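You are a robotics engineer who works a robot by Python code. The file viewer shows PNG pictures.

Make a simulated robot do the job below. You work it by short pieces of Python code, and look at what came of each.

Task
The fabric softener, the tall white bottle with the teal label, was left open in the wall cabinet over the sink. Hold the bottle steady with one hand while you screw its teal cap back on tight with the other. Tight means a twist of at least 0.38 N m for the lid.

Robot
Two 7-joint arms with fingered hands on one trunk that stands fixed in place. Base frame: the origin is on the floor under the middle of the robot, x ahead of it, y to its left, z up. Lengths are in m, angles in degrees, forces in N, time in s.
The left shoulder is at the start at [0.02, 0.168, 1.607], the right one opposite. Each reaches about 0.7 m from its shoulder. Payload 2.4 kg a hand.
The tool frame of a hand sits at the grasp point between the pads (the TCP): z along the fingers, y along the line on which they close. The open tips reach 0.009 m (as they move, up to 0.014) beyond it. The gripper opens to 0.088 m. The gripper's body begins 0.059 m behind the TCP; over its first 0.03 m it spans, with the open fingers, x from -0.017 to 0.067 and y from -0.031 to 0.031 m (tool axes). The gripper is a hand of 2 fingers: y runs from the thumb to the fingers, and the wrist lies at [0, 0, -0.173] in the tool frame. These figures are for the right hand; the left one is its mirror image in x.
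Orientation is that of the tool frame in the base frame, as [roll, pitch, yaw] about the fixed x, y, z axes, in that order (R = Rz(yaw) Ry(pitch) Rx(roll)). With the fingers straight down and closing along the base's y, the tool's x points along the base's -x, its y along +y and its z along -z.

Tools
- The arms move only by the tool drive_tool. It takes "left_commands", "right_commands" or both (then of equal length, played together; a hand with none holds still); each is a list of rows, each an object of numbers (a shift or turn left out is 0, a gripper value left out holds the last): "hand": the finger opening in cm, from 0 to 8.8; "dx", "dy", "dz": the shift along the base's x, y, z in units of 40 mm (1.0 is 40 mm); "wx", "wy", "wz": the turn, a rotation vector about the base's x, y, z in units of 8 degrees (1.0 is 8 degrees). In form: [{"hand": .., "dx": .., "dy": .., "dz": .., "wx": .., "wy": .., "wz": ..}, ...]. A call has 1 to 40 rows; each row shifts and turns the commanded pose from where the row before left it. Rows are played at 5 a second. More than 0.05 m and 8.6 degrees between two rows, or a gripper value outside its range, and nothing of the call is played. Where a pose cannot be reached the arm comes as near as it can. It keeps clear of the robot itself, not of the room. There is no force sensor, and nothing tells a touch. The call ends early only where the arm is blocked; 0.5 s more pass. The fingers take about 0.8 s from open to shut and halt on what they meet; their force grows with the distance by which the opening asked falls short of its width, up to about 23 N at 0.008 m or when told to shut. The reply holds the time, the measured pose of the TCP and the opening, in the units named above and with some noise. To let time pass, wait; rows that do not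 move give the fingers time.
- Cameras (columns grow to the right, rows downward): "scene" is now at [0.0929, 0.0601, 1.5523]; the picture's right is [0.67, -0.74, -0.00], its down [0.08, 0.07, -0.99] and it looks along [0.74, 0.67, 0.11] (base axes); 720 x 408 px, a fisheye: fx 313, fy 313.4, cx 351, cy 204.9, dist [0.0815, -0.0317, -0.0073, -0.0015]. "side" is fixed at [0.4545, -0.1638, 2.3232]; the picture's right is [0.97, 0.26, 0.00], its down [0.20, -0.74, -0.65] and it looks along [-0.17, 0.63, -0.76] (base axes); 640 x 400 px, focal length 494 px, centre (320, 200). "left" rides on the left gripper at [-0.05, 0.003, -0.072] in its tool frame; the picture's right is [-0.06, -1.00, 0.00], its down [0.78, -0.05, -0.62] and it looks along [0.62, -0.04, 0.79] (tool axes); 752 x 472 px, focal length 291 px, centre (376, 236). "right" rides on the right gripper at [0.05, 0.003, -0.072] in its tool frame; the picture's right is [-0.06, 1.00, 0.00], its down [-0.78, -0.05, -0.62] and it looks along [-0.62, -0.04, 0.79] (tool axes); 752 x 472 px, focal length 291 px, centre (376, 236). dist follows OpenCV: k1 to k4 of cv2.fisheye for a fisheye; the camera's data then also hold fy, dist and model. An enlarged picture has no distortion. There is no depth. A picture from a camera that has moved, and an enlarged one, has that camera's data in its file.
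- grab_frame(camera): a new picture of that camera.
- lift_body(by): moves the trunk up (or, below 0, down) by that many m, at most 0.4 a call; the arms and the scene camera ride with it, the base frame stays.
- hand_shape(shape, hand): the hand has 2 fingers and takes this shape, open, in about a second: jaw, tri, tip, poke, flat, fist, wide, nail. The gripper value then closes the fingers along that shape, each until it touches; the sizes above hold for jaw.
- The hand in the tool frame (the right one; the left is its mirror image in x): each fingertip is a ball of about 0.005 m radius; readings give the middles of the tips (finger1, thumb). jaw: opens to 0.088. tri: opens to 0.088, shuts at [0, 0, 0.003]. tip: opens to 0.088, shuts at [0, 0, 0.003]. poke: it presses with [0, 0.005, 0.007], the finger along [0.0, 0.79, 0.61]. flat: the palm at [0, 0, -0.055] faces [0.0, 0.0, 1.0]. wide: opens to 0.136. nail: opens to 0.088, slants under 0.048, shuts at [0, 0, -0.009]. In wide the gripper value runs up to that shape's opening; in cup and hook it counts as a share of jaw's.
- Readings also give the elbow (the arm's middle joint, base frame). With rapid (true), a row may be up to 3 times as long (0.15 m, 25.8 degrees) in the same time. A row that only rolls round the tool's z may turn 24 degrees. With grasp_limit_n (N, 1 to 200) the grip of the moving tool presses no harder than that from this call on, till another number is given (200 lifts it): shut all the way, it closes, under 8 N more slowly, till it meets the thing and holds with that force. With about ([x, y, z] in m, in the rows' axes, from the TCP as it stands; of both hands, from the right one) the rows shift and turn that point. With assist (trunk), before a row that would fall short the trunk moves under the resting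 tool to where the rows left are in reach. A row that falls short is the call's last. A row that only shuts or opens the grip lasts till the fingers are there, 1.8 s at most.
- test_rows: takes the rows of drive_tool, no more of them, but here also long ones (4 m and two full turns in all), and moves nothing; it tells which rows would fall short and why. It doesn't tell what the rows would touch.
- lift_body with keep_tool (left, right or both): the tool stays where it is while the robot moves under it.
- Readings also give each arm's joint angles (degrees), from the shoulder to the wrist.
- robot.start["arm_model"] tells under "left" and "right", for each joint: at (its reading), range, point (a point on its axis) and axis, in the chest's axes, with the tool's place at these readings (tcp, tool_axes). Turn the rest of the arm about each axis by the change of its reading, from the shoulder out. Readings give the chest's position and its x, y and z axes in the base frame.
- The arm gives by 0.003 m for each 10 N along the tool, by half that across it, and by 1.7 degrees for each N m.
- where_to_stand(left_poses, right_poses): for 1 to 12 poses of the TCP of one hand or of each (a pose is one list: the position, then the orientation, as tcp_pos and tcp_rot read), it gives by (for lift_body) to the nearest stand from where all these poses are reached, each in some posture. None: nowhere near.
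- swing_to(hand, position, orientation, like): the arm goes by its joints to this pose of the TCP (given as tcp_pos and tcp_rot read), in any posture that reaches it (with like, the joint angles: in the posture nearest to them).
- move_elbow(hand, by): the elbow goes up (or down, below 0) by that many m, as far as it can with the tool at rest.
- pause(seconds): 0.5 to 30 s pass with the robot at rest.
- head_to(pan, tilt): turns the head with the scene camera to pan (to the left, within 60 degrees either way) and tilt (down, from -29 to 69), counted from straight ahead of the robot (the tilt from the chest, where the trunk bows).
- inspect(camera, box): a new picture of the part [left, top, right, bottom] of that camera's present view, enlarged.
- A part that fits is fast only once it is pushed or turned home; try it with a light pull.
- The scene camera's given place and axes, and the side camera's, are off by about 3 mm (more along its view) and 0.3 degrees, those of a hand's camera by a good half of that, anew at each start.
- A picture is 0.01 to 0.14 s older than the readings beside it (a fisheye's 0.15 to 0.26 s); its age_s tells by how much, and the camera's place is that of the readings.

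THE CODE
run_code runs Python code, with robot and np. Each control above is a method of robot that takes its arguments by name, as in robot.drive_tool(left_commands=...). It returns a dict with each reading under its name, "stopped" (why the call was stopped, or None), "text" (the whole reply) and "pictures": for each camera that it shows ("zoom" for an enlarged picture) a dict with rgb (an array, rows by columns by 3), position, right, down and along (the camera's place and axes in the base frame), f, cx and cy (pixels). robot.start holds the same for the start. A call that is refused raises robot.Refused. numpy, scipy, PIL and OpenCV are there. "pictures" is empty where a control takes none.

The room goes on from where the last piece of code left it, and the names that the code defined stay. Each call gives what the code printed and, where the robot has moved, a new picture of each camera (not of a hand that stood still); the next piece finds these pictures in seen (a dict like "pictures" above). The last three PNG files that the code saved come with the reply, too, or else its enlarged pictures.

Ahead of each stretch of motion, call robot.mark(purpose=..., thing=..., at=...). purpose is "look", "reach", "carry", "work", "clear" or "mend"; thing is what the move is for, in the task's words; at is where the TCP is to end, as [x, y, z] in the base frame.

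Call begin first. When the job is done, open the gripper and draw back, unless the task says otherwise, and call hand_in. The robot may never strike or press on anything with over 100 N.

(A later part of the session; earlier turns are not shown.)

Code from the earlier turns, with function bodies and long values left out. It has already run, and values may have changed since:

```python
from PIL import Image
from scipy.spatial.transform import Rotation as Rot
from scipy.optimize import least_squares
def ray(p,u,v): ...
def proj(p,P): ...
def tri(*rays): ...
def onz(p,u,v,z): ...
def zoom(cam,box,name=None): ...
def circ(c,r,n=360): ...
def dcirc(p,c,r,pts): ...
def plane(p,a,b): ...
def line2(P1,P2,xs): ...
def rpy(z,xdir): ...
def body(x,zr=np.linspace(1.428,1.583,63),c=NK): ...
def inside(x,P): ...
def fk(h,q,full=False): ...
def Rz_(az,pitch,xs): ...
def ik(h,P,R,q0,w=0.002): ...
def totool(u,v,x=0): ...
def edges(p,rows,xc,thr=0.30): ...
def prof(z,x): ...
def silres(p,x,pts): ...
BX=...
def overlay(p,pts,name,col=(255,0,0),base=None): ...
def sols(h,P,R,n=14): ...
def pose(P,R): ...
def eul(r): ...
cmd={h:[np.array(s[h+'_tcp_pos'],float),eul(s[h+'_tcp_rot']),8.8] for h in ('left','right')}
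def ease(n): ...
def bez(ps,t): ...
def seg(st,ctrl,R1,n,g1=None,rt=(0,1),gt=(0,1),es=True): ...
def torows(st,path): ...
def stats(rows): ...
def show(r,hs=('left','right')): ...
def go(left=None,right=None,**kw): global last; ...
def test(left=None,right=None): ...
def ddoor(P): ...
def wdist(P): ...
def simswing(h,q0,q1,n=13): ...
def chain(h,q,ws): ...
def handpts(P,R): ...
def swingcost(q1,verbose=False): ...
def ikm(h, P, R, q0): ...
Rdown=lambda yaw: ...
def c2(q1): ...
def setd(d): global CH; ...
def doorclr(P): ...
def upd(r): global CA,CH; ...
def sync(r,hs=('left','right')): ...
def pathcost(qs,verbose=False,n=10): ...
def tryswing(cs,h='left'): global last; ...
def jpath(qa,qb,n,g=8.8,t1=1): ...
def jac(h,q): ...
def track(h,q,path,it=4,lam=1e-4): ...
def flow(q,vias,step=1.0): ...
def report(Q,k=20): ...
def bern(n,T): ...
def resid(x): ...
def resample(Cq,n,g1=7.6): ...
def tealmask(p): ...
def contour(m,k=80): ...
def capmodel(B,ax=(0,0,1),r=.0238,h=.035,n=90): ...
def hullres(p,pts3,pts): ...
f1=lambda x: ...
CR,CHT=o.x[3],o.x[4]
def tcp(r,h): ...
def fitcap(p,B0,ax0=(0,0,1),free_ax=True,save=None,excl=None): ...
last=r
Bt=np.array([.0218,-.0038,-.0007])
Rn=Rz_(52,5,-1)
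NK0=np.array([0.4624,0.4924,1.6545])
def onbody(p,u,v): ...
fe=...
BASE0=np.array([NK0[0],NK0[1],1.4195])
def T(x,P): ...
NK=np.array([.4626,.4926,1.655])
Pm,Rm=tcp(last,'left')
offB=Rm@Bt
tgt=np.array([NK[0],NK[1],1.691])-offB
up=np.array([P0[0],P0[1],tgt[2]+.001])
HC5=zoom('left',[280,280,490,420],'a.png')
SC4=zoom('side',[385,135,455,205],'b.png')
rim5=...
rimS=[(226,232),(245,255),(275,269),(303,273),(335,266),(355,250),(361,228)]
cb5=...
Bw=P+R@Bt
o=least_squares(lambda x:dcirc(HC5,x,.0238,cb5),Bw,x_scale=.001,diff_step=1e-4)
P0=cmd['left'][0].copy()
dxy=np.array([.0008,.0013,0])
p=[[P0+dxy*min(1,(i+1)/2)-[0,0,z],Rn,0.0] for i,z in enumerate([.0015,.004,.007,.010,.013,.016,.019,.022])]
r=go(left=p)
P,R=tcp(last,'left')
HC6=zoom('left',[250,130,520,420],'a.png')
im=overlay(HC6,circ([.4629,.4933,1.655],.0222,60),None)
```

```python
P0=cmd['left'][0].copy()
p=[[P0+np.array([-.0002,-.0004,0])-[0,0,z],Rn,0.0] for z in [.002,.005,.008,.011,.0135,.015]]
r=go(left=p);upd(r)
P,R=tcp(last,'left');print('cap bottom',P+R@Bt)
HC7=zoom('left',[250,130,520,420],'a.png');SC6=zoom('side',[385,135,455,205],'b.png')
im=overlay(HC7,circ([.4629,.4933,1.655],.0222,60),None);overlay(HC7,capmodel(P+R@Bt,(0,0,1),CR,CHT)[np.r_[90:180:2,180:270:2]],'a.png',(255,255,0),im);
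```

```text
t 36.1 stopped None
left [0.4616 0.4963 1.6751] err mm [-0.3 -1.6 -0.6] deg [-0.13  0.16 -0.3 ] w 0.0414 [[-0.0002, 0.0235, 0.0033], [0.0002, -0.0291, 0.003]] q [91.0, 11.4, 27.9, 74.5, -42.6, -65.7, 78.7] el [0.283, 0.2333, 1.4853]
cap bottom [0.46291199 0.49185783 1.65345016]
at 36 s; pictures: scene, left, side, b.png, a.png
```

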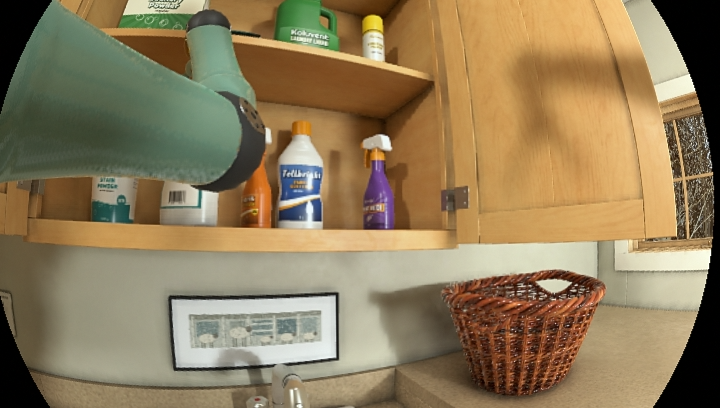

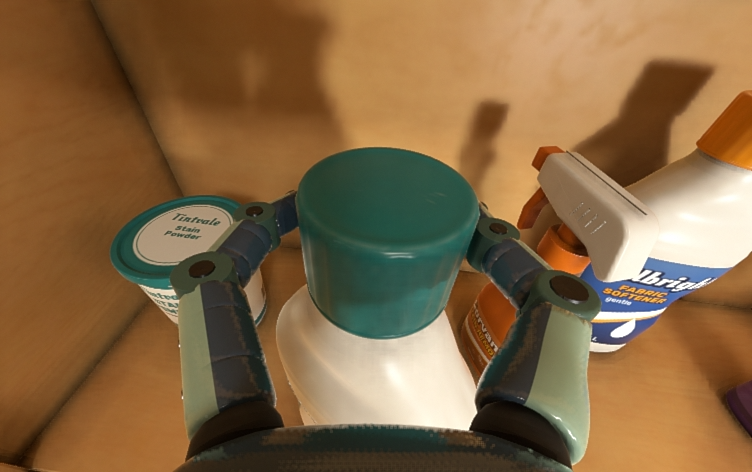

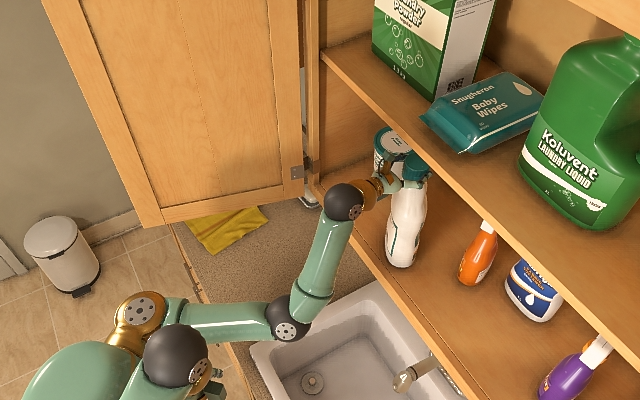

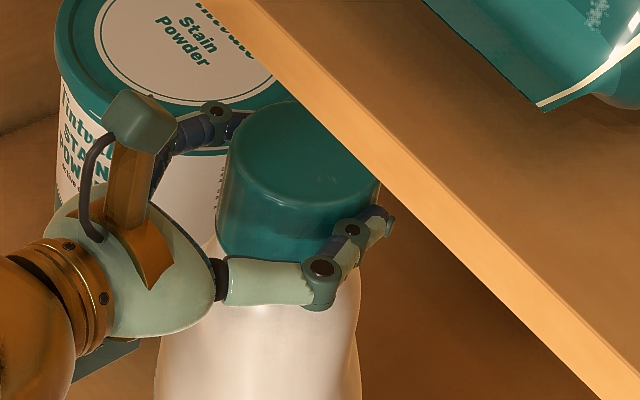

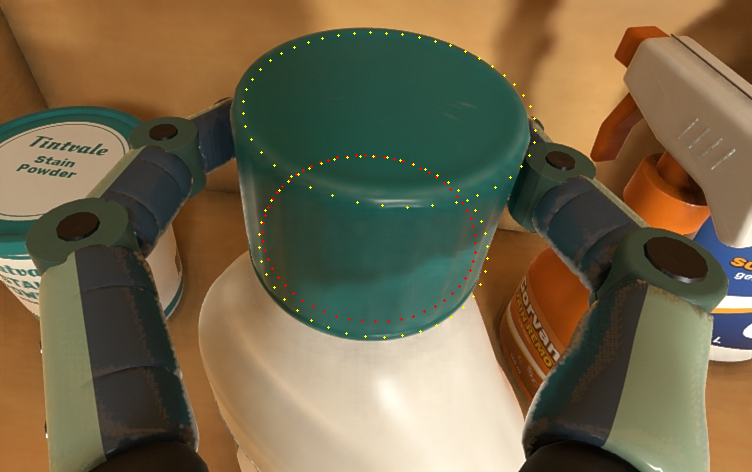

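```python
P0=cmd['left'][0].copy()
p=[[P0-[0,0,z],Rn,0.0] for z in [.0015,.003,.0045]]
r=go(left=p);upd(r)
P,R=tcp(last,'left');print('cap bottom',P+R@Bt)
HC8=zoom('left',[250,130,520,420]);SC7=zoom('side',[385,135,455,205],'b.png')
def extent(p):
    m=tealmask(p);c=m[:,360:380];return [(np.nonzero(c[:,i])[0].min(),np.nonzero(c[:,i])[0].max()) for i in (0,10,19)]
print(extent(HC6),extent(HC7),extent(HC8))
Image.fromarray(HC8['rgb']).save('a.png')
```

```text
t 36.9 stopped None
left [0.4612 0.496  1.6752] err mm [-0.7 -1.9  4. ] deg [ 0.03 -0.12  0.  ] w 0.0414 [[-0.0002, 0.0235, 0.0033], [0.0002, -0.0291, 0.003]] q [90.6, 11.4, 28.1, 74.9, -42.3, -65.4, 78.7] el [0.2819, 0.2353, 1.484]
cap bottom [0.46264193 0.49162592 1.65354456]
[(np.int64(33), np.int64(341)), (np.int64(33), np.int64(341)), (np.int64(34), np.int64(341))] [(np.int64(30), np.int64(339)), (np.int64(30), np.int64(339)), (np.int64(30), np.int64(339))] [(np.int64(25), np.int64(336)), (np.int64(25), np.int64(336)), (np.int64(25), np.int64(336))]
at 37 s; pictures: scene, side, b.png, a.png
```

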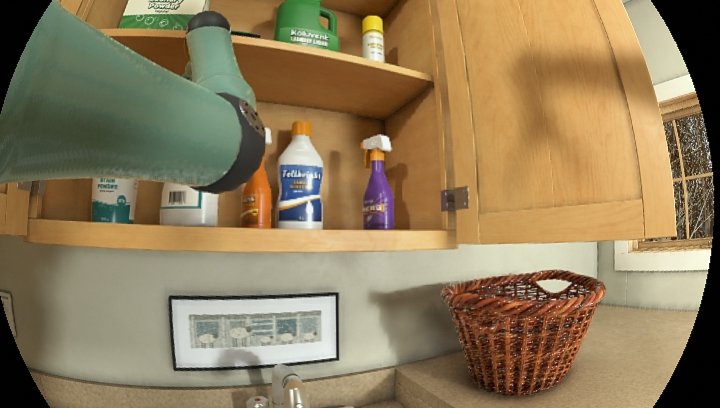

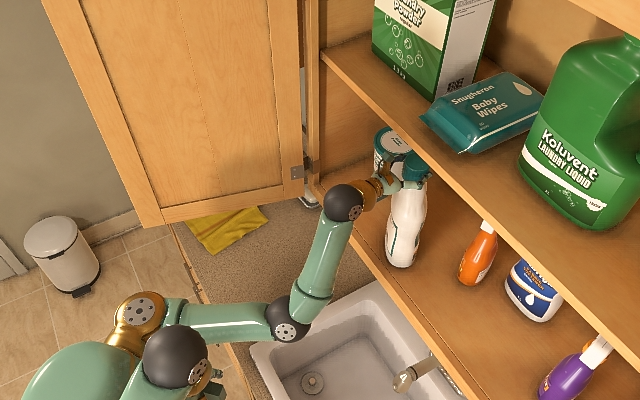

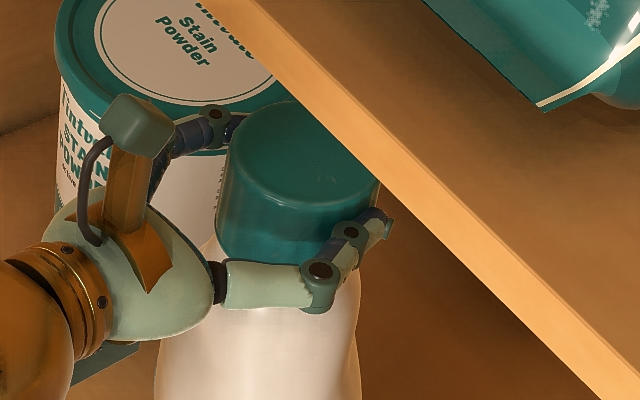

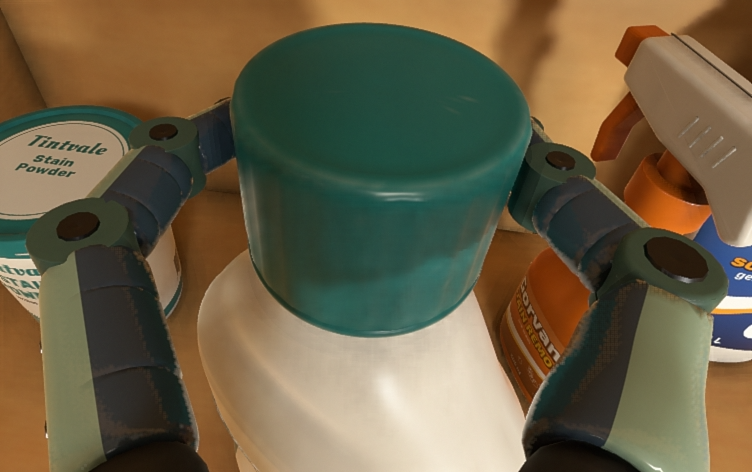

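```python
NK=np.array([.4628,.4930,1.655])
def bottlepts(c=NK):
    pts=[body(BX,np.linspace(1.425,1.583,33),c)[:,::4].reshape(-1,3)]
    t=np.linspace(0,2*np.pi,45,endpoint=False);phi=BX[0];ea=np.array([np.cos(phi),np.sin(phi),0]);eb=np.array([-np.sin(phi),np.cos(phi),0])
    for z in np.arange(1.588,1.692,.005):
        k=np.clip((z-1.588)/(1.64-1.588),0,1);a=.057+(.024-.057)*k;b=.035+(.024-.035)*k
        pts.append(np.array([c[0],c[1],z])+np.outer(a*np.cos(t),ea)+np.outer(b*np.sin(t),eb))
    return np.vstack(pts)
from scipy.spatial import cKDTree
BT=cKDTree(bottlepts())
def handballs(h='left'):
    sx=-1 if h=='left' else 1;out=[]
    for sg in(1,-1):
        for a in np.linspace(0,1,12): out.append([0,sg*(.024+(.0495-.024)*a),-.058+.061*a,.0085-.002*a])
    for y in(-.02,0,.02): out.append([0,y,-.074,.017])
    for x in(.02,.035,.055): out.append([sx*x,.003,-.076,.013])
    out+=[[-sx*.03,0,-.105,.022],[0,0,-.12,.035],[0,0,-.173,.045]]
    return np.array(out)
HB=handballs()
def clear(path):
    o=[]
    for P,R,g in path:
        W=P+HB[:,:3]@R.T;o.append(round(float((BT.query(W)[0]-HB[:,3]).min()),3))
    return o
Rb=Rz_(99,0,-1);Gb=np.array([NK[0],NK[1],1.519])-0.004*Rb[:,2];preb=Gb-0.07*Rb[:,2]
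P0=cmd['left'][0].copy();Pu=P0+[0,0,.004]
p_open=[[Pu,Rn,8.8]]
back=Pu-0.06*Rn[:,2]
p_tr=seg([Pu,Rn,8.8],[Pu-0.10*Rn[:,2],np.array([.455,.385,1.63]),preb-0.02*Rb[:,2]+[0,0,.02],preb],Rb,18,rt=(.15,.92))
print(stats(torows([Pu,Rn,8.8],p_tr)),clear(p_tr));print(clear(seg([preb,Rb,8.8],[Gb],Rb,6)))
WA=np.array([.385,.11,1.275]);Ra=Rz_(25,0,-1)
_=test(p_open+p_tr+[[Gb,Rb,8.8],[Gb+[0,0,.012],Rb,8.8],[np.array([.45,.30,1.50]),Rz_(75,0,-1),8.8],[WA,Ra,8.8]])
qL=track('left',last['left_joint angles'],p_tr+seg([preb,Rb,0],[Gb],Rb,6)+seg([Gb,Rb,0],[[.47,.36,1.54],WA],Ra,20));print(qL[[17,23,33,-1]].round())
```

```text
(18, np.float64(0.0188), np.float64(4.66)) [0.013, 0.019, 0.026, 0.031, 0.039, 0.046, 0.053, 0.053, 0.048, 0.044, 0.04, 0.039, 0.038, 0.038, 0.037, 0.036, 0.036, 0.036]
[0.032, 0.026, 0.02, 0.014, 0.009, 0.006]
(23, np.float64(0.3016), np.float64(50.0))
every row is in reach
left fingertips at the last pose, as now bent (base frame): [[0.377, 0.132, 1.275], [0.4, 0.084, 1.275]]
[[ 73.   5.  12.  52. -98. -85. 146.]
 [ 74.  13.  15.  48. -95. -78. 147.]
 [ 41. -11.  11. 110. -70. -63. 112.]
 [-13. -18. -19. 121. -81. -38. 142.]]
at 37 s; pictures: scene, side
```

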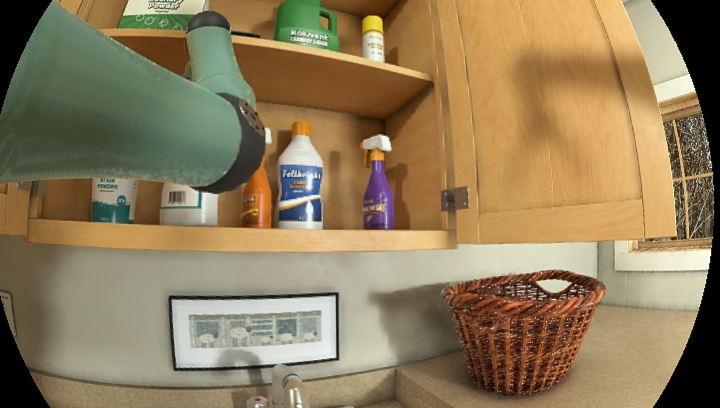

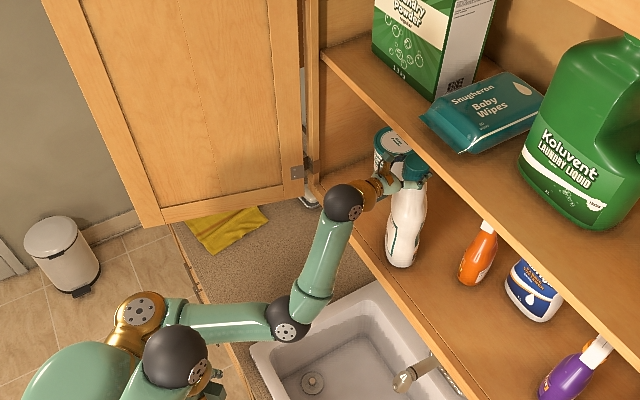

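```python
robot.mark(purpose='clear',thing='teal cap',at=Pu.tolist())
r=go(left=p_open)
if r['left_grip_width']>0.08 and not r['stopped']:
    robot.mark(purpose='reach',thing='fabric softener bottle',at=Gb.tolist())
    r=go(left=p_tr);upd(r)
    PB=robot.grab_frame(camera='left')['pictures']['left']
    im=overlay(PB,body(BX,np.array([1.43,1.475,1.517,1.555]),NK)[:,::3].reshape(-1,3),'a.png')
    SC8=zoom('side',[385,135,455,205],'b.png');T6=zoom('scene',[130,100,260,230],'c.png')
```

```text
t 37.7 stopped None
left [0.4609 0.4983 1.6751] err mm [-1.   0.4 -0.1] deg [-0.13  0.16 -0.1 ] w 0.063 [[-0.0009, 0.0368, 0.0037], [-0.0001, -0.0412, 0.0029]] q [91.0, 11.5, 28.0, 74.6, -42.4, -65.7, 78.5] el [0.2855, 0.2372, 1.4847]
at 38 s; pictures: scene, left, side
```

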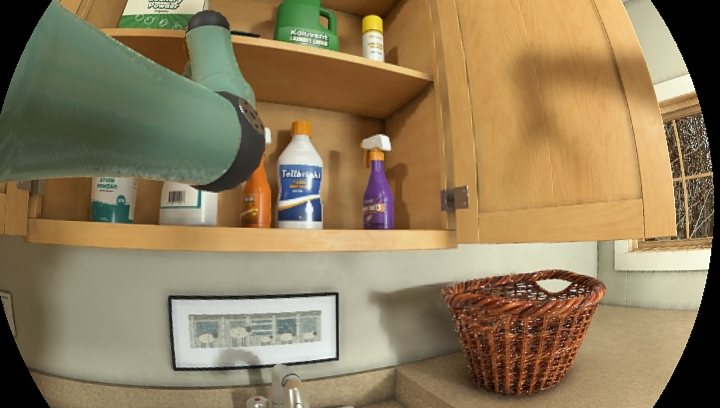

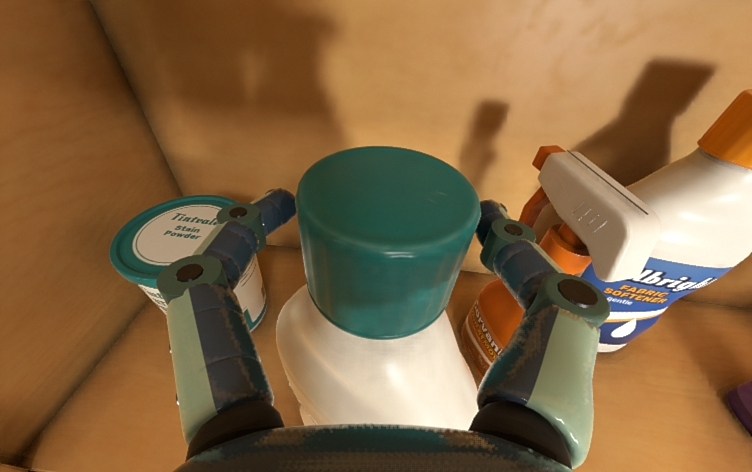

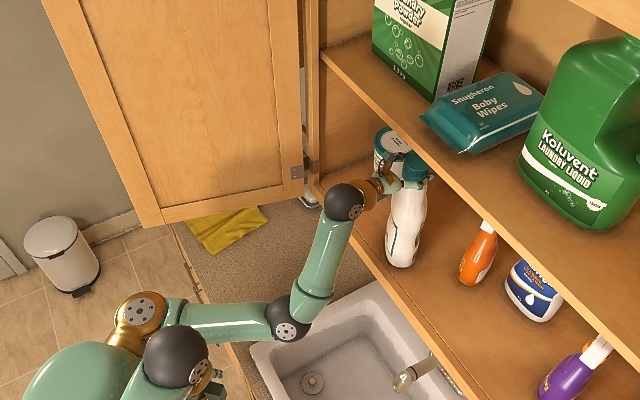

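```python
robot.mark(purpose='reach',thing='fabric softener bottle',at=Gb.tolist())
r=go(left=p_tr);upd(r)
PB=robot.grab_frame(camera='left')['pictures']['left']
im=overlay(PB,body(BX,np.array([1.43,1.475,1.517,1.555]),NK)[:,::3].reshape(-1,3),'a.png')
SC8=zoom('side',[385,135,455,205],'b.png');T6=zoom('scene',[130,100,260,230],'c.png')
```

```text
t 42.3 stopped None
left [0.4734 0.4177 1.5197] err mm [-1.  -2.2  0.7] deg [-0.19 -0.35  0.1 ] w 0.0883 [[-0.0003, 0.0485, 0.0044], [0.0006, -0.0491, 0.0033]] q [71.4, 4.9, 11.2, 55.5, -97.5, -85.3, 144.3] el [0.2845, 0.1969, 1.3949]
at 42 s; pictures: scene, left, side, a.png, b.png, c.png
```

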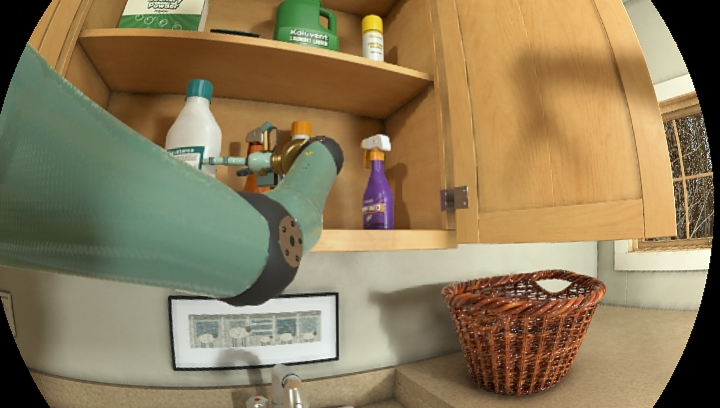

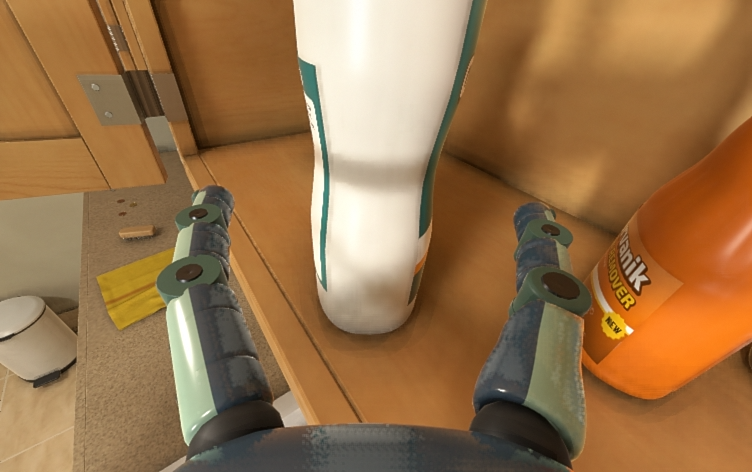

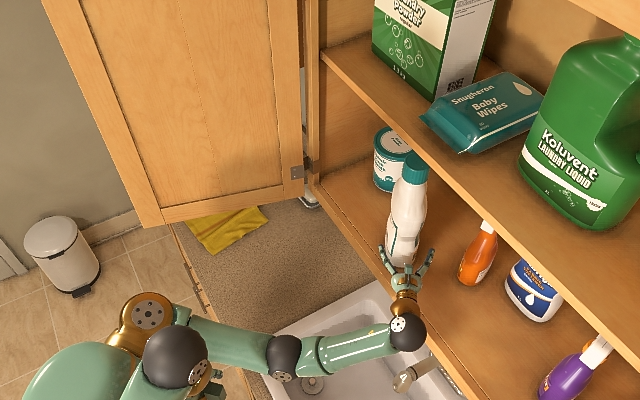

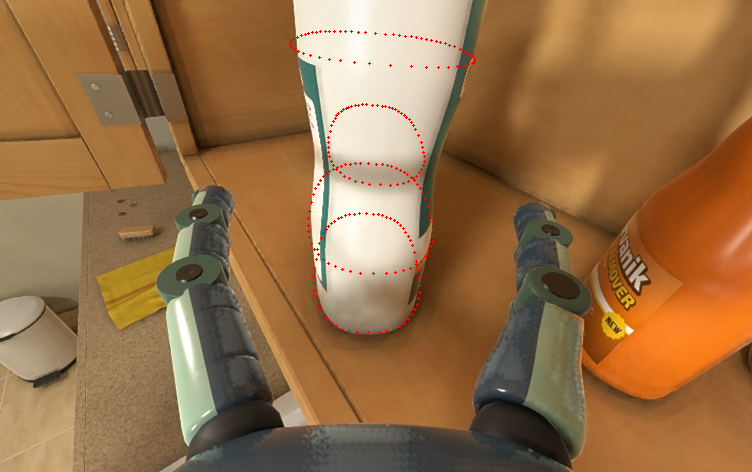

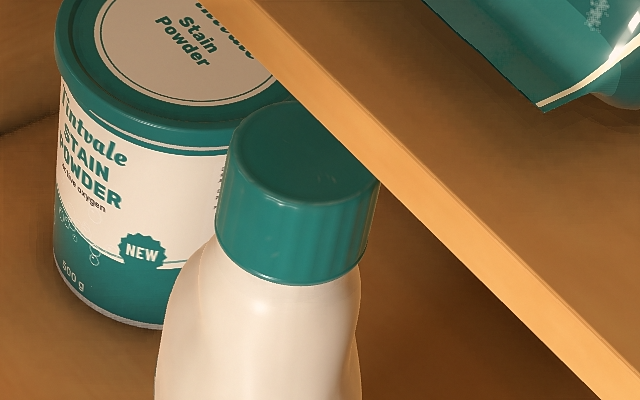

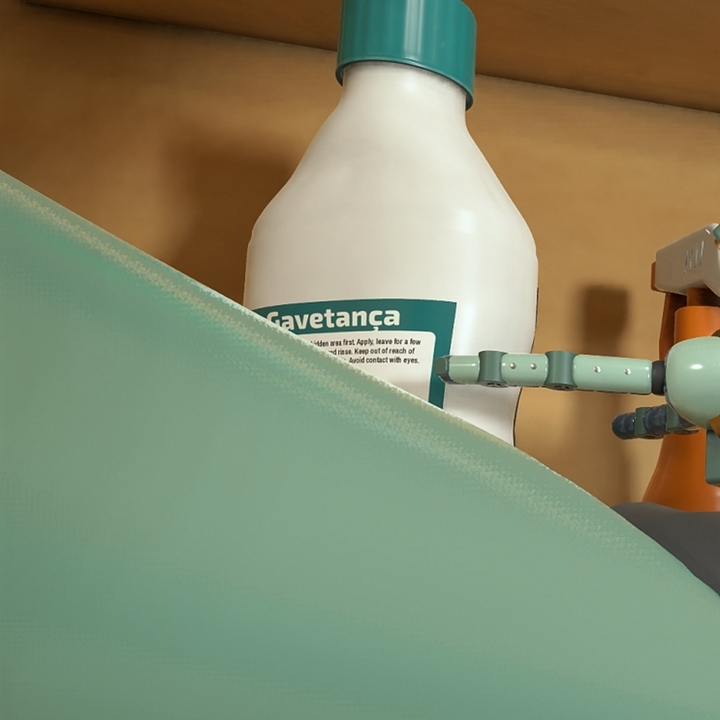

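```python
Gb=np.array([NK[0]+.0005,NK[1]+.001,1.518])-0.005*Rb[:,2]
T7=zoom('scene',[165,70,235,140])
def capc(p):
    m=tealmask(p);ys,xs=np.nonzero(m);return np.array([xs.mean(),ys.mean()])
c0=capc(T7)
mid=Gb-0.02*Rb[:,2]
r=go(left=seg(cmd['left'],[mid],Rb,6));upd(r)
T8=zoom('scene',[165,70,235,140]);sh=(capc(T8)-c0)/T8['f']*.62*1000;print('cap shift mm',sh)
if np.linalg.norm(sh)<1.5:
    r=go(left=seg(cmd['left'],[Gb],Rb,4));upd(r)
    T8=zoom('scene',[165,70,235,140]);sh=(capc(T8)-c0)/T8['f']*.62*1000;print('cap shift mm',sh)
```

```text
t 43.9 stopped None
left [0.4673 0.4678 1.5175] err mm [ 0.1 -1.5 -0.5] deg [-0.27 -0.42 -0.2 ] w 0.0883 [[-0.0003, 0.0485, 0.0044], [0.0006, -0.0491, 0.0033]] q [71.9, 10.4, 13.3, 53.6, -94.5, -80.5, 145.1] el [0.2821, 0.2245, 1.3998]
cap shift mm [ 0.47574234 -0.26472243]
t 45.1 stopped None
left [0.4641 0.4892 1.518 ] err mm [0.  0.1 0. ] deg [-0.19 -0.35  0.  ] w 0.0883 [[-0.0003, 0.0485, 0.0044], [0.0006, -0.0491, 0.0033]] q [72.7, 12.9, 14.0, 51.6, -93.4, -78.5, 145.9] el [0.2802, 0.2344, 1.4055]
cap shift mm [ 0.64690702 -0.27527636]
at 45 s; pictures: scene, left, side, 133_zoom.png, 135_zoom.png, 137_zoom.png
```

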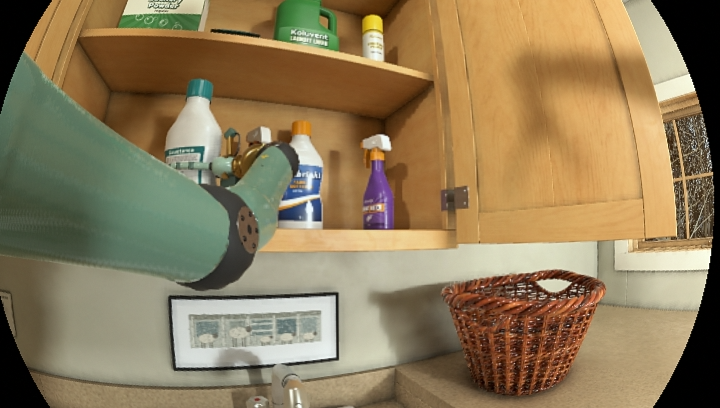

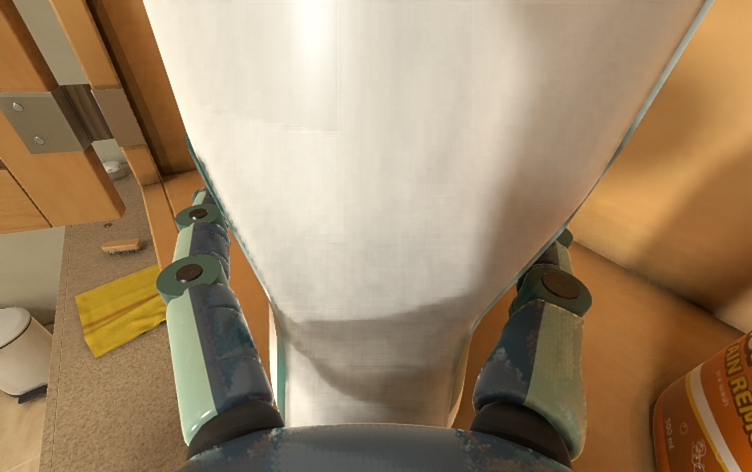

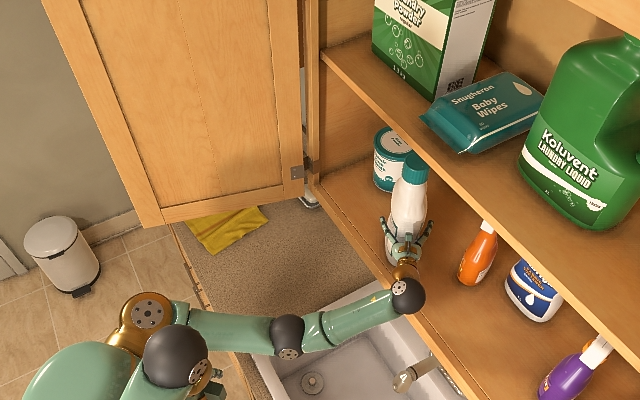

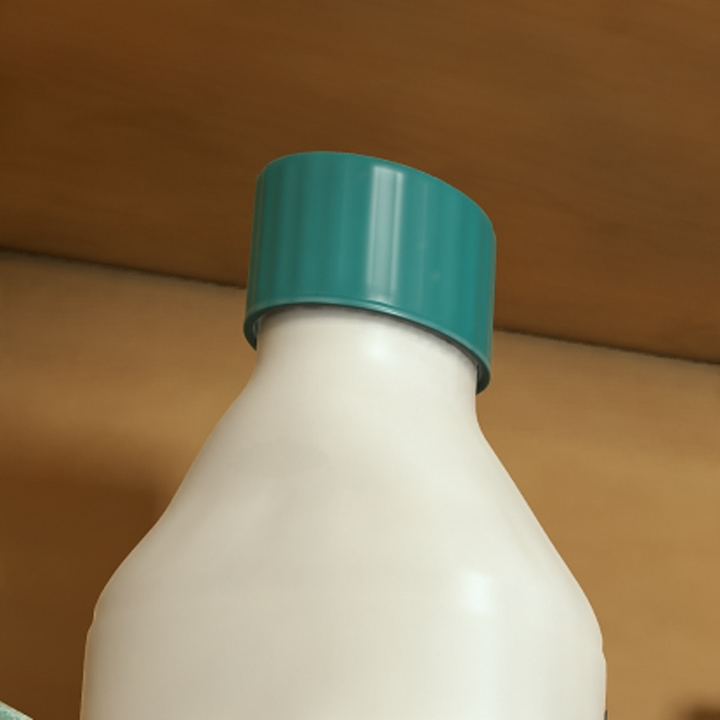

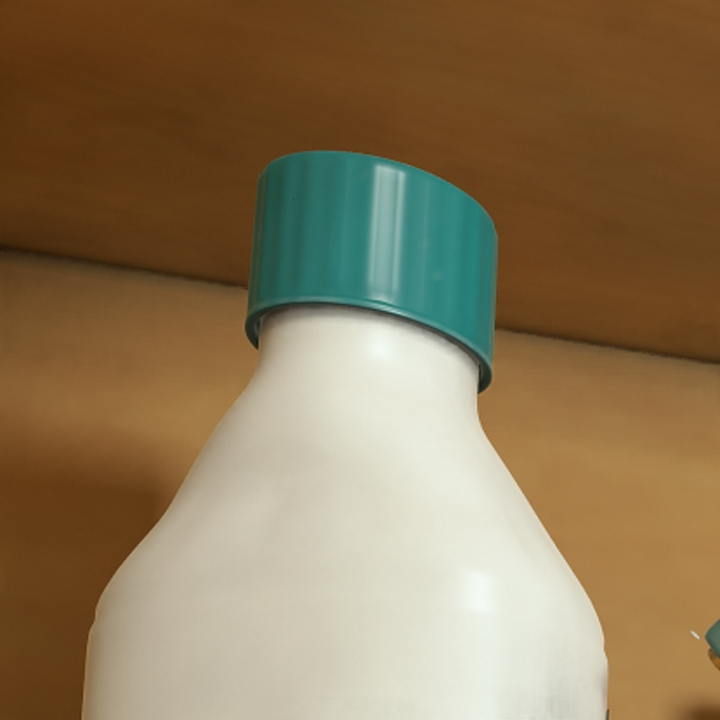

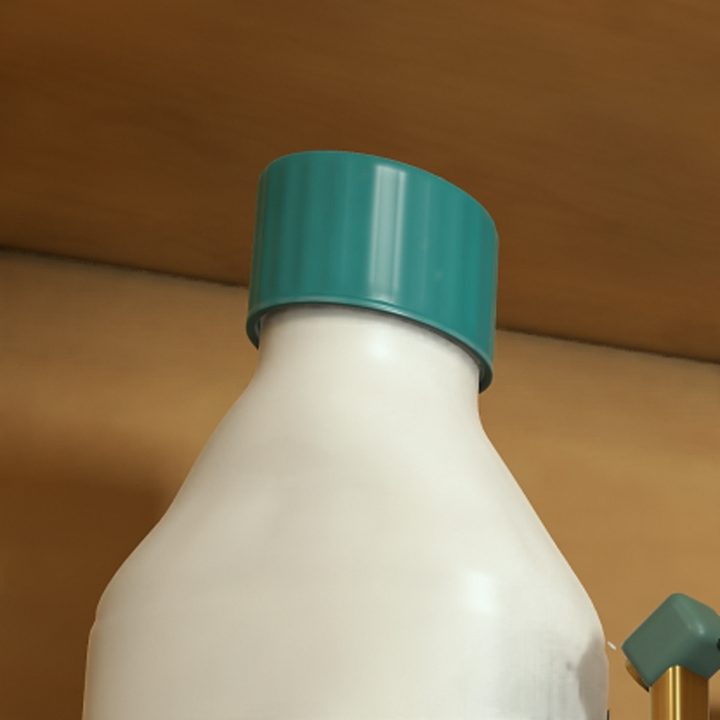

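```python
Pre0=robot.grab_frame(camera='left')['pictures']['left']
r=go(left=[[Gb,Rb,0.0]],grasp_limit_n=200);upd(r)
T9=zoom('scene',[165,70,235,140]);print('cap shift mm',(capc(T9)-capc(T8))/T8['f']*.62*1000)
Pre1=robot.grab_frame(camera='left')['pictures']['left'];rg=r
SCg=zoom('side',[355,135,455,275],'a.png')
```

```text
t 47.8 stopped None
left [0.4639 0.4893 1.5177] err mm [-0.2  0.2 -0.3] deg [-0.22 -0.34  0.  ] w 0.0509 [[0.0, 0.0308, 0.0049], [0.0006, -0.0321, 0.0024]] q [72.6, 12.9, 14.0, 51.7, -93.4, -78.6, 145.9] el [0.2759, 0.2341, 1.4035]
cap shift mm [2.6820002  1.23693702]
at 48 s; pictures: scene, left, side, a.png
```

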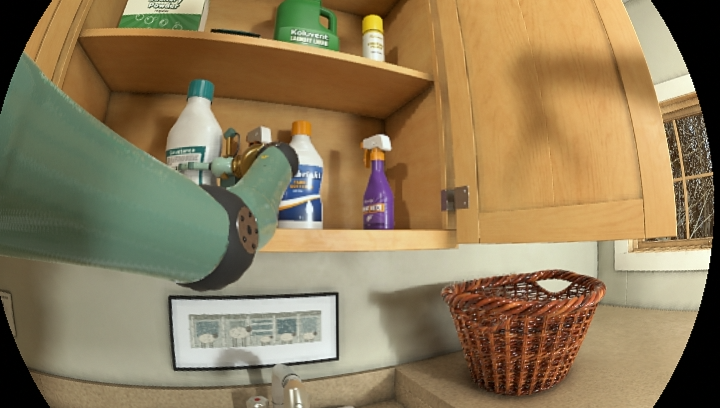

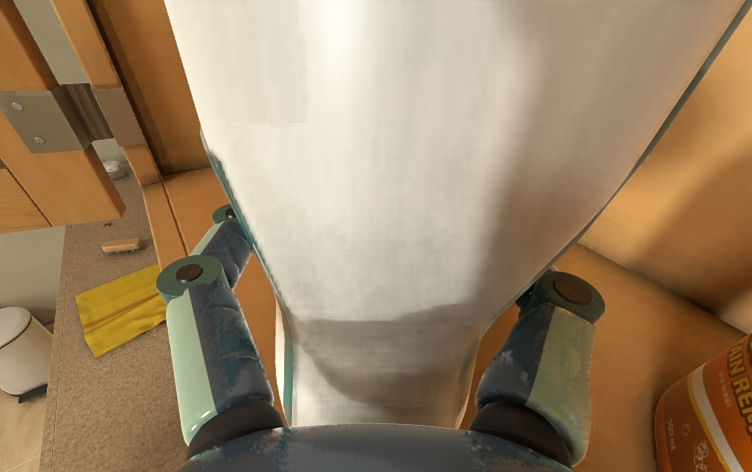

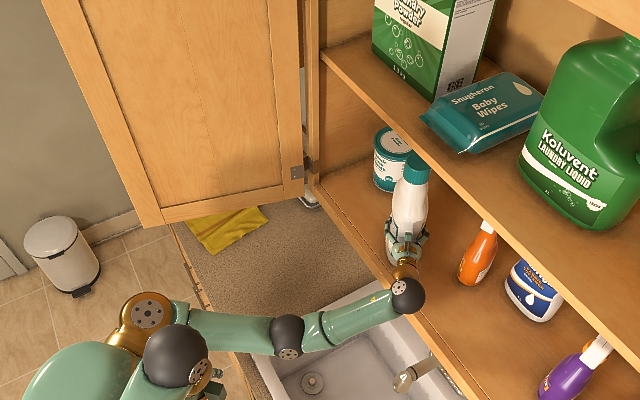

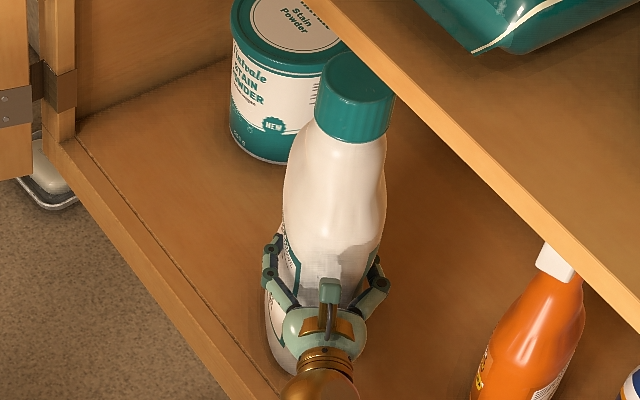

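```python
robot.mark(purpose='carry',thing='fabric softener bottle',at=WA.tolist())
r=go(left=seg(cmd['left'],[Gb+[0,0,.016]],Rb,5));upd(r)
T10=zoom('scene',[165,65,235,135],'b.png')
SCl=zoom('side',[355,135,455,275],'a.png')
```

```text
t 49.3 stopped None
left [0.4629 0.4875 1.5336] err mm [-1.2 -1.6 -0.4] deg [-0.19 -0.24 -0.  ] w 0.0524 [[-0.0001, 0.0314, 0.0028], [0.0001, -0.0345, 0.0034]] q [74.8, 12.9, 13.5, 51.4, -93.4, -78.8, 144.1] el [0.282, 0.2341, 1.4146]
at 49 s; pictures: scene, left, side, b.png, a.png
```

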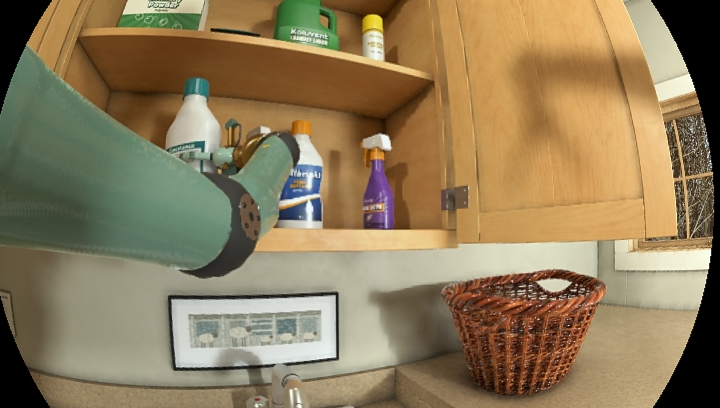

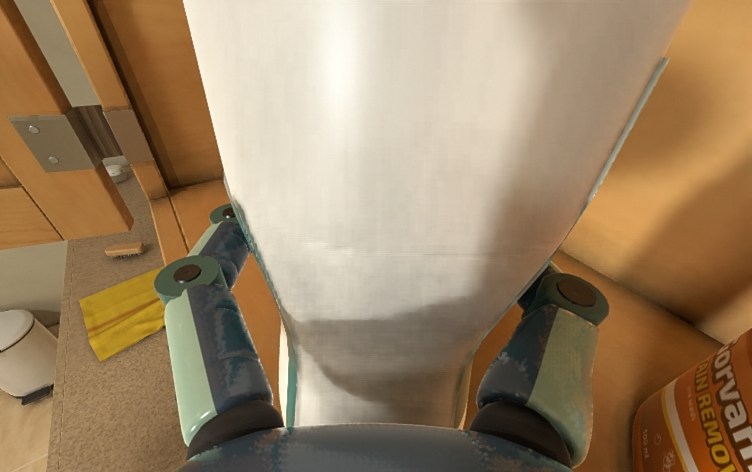

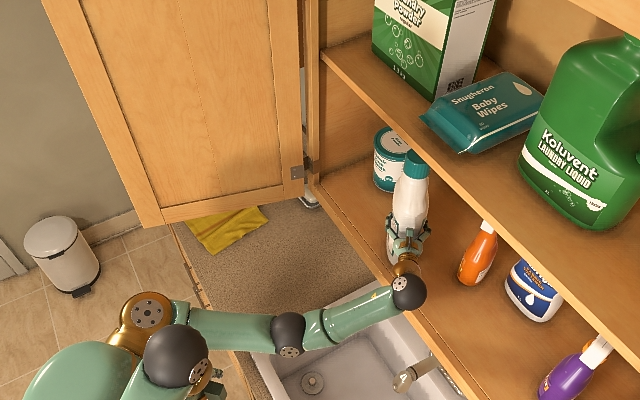

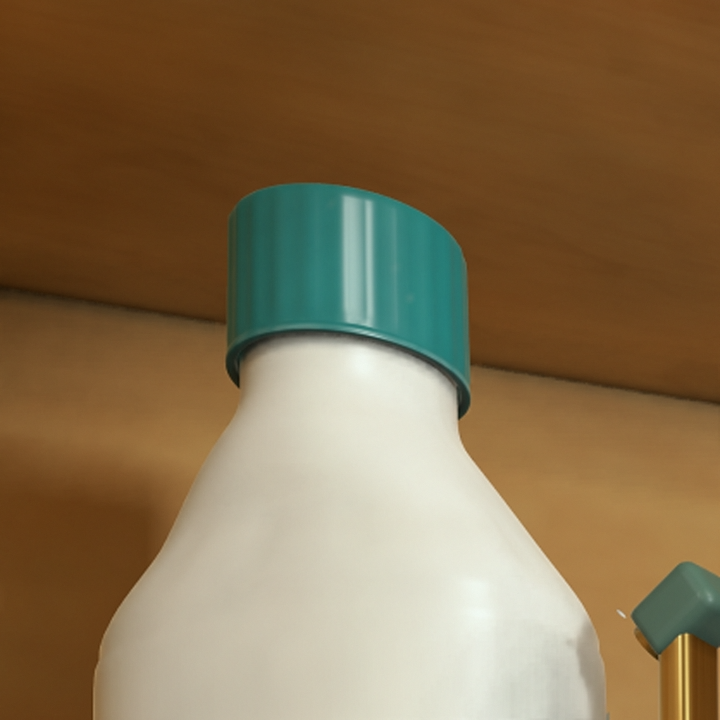

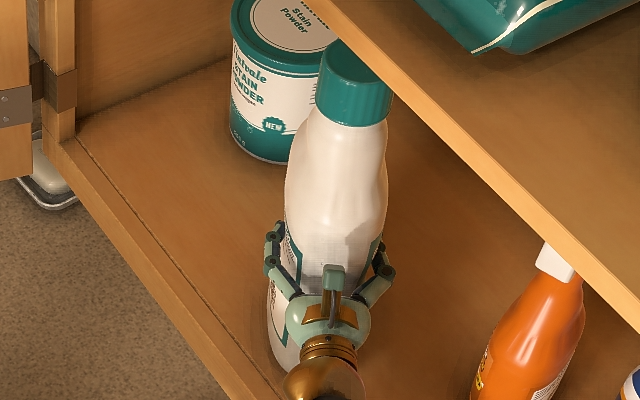

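```python
def fitcap2(ps,B0,ax0=(0,0,1),wax=0.002,CR=.0238):
    cs=[(p,contour(tealmask(p) if m is None else m,100)) for p,m in ps];ax0=np.array(ax0,float)
    def f(x): return np.concatenate([hullres(p,capmodel(np.array(B0)+(x[:3]-1),ax0+np.r_[x[3:5]-1,0],CR,CHT),c) for p,c in cs]+[(x[3:5]-1)*wax])
    o=least_squares(f,np.ones(5),x_scale=[.001]*3+[.02]*2,diff_step=[1e-4]*3+[3e-3]*2,loss='cauchy',f_scale=.0005)
    B=np.array(B0)+o.x[:3]-1;ax=ax0+np.r_[o.x[3:5]-1,0];ax/=np.linalg.norm(ax);return B,ax,np.median(np.abs(o.fun))
for nm,p in (('before',T8),('gripped',T9),('lifted',T10)):
    B,ax,e=fitcap2([(p,None)],[.463,.493,1.655]);print(nm,B.round(4),np.degrees(ax[:2]).round(1),round(e,5))
U1=zoom('side',[385,135,455,205],'a.png');U2=zoom('side',[370,215,440,285],'b.png');U3=zoom('scene',[150,70,250,190],'c.png')
```

```text
before [0.4768 0.5069 1.661 ] [-2.8 -3.8] 0.00021
gripped [0.4789 0.5069 1.6604] [-2.2 -3.4] 0.00022
lifted [0.4781 0.5174 1.6657] [-3.7  1.1] 0.00024
at 49 s; pictures: a.png, b.png, c.png
```

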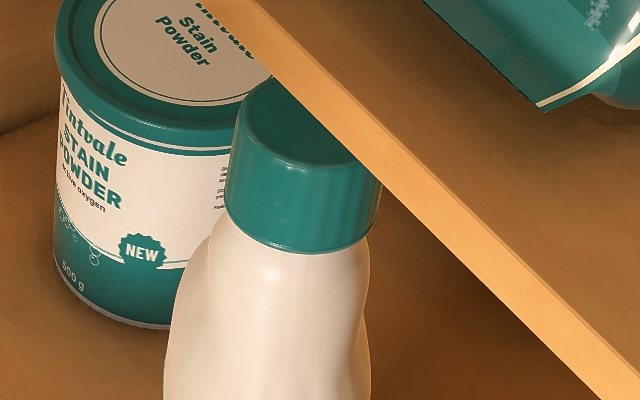

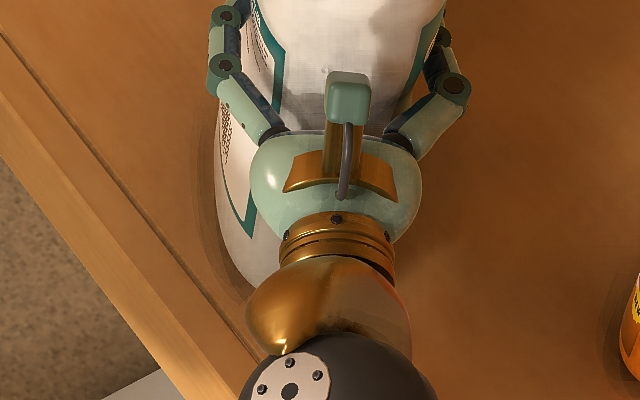

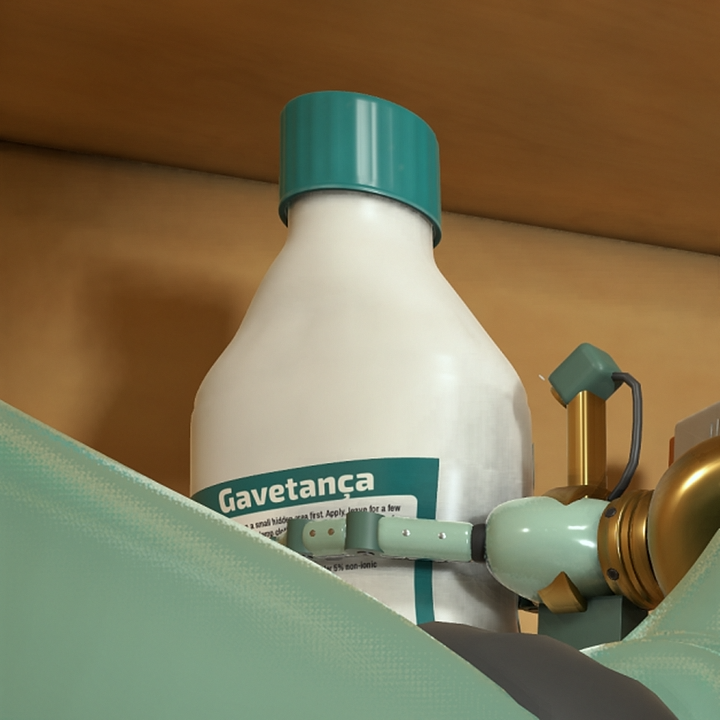

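```python
CR=.0243
def fitb(obs,caps,x0=None,capz=1.6535):
    cs=[(p,c if c is not None else contour(tealmask(p),60)) for p,c in caps]
    cm=capmodel([NK0[0],NK0[1],capz],(0,0,1),CR,CHT)
    def f(x):
        out=[]
        for p,k,uv in obs:
            Pw=T(x,fe[k]);out+=list((proj(p,Pw)[0]-uv)/p['f']*np.linalg.norm(Pw-p['position']))
        for p,c in cs: out+=list(hullres(p,T(x,cm),c)*.3)
        return np.array(out)
    o=least_squares(f,np.ones(6) if x0 is None else x0,x_scale=[.001]*3+[.01]*3,diff_step=1e-4,loss='soft_l1',f_scale=.0005)
    x=o.x;Bs=T(x,body(BX,np.array([1.4195]),NK0)[0]*1.0)
    print('shift',((x[:3]-1)*1000).round(1),'rot',np.degrees(x[3:]-1).round(1),'lowest',Bs[:,2].min().round(4),np.round(o.fun[:2*len(obs)]*1000,1));return x
def capcont(p,k=50,keep=None):
    c=contour(tealmask(p),k);return c if keep is None else c[keep(c)]
xg=fitb([(SCg,'TR',(300,263))],[(T9,None)])
xl=fitb([(U3,'TR',(439,459)),(U2,'BR',(250,237)),(SCl,'TR',(301,252))],[(T10,None),(U1,np.array([(223,195),(229,160),(236,118),(235,224),(265,246),(305,254),(345,248),(372,228),(381,190)],float))])
P,R=tcp(last,'left');Rx=Rot.from_rotvec(xl[3:]-1).as_matrix()
for t in last['left_fingertips']:
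    w=P+R@np.array(t);d=Rx.T@(w-BASE0-(xl[:3]-1));ph=BX[0];print('tip in bottle: along',round(d[0]*np.cos(ph)+d[1]*np.sin(ph),4),'across',round(-d[0]*np.sin(ph)+d[1]*np.cos(ph),4),'height',round(d[2],4))
```

```text
shift [41.  53.7  8.5] rot [ 21.  -10.7 -14.4] lowest 1.4064 [ 0.1 -0.2]
shift [ 6.9 -9.3  3.5] rot [-4.7 -0.9 -5.3] lowest 1.4183 [-3.3  0.8 -0.1  0.4  0.3  0.5]
tip in bottle: along -0.0031 across 0.0371 height 0.1108
tip in bottle: along 0.0011 across -0.0287 height 0.1109
at 49 s; pictures: none, as the robot has not moved
```

```python
P0=cmd['left'][0].copy();tgt=P0+[0,0,-.006]-0.005*Rb[:,2]
robot.mark(purpose='mend',thing='fabric softener bottle',at=tgt.tolist())
p=seg(cmd['left'],[tgt],Rb,4)+[[tgt,Rb,8.4]]+[[tgt,Rb,8.4]]*2
r=go(left=p);upd(r)
V1=zoom('scene',[150,70,250,190],'c.png');V2=zoom('side',[370,215,440,285],'b.png');V3=zoom('side',[385,135,455,205],'a.png');V4=zoom('scene',[165,65,235,135])
```

```text
t 51.5 stopped None
left [0.4644 0.4819 1.5282] err mm [-0.5 -2.2  0.2] deg [-0.15 -0.26 -0.1 ] w 0.0834 [[0.0001, 0.0476, 0.004], [-0.0006, -0.0481, 0.0026]] q [73.8, 12.5, 13.3, 51.6, -93.5, -79.2, 144.8] el [0.2801, 0.2341, 1.4077]
at 52 s; pictures: scene, left, side, c.png, b.png, a.png
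```

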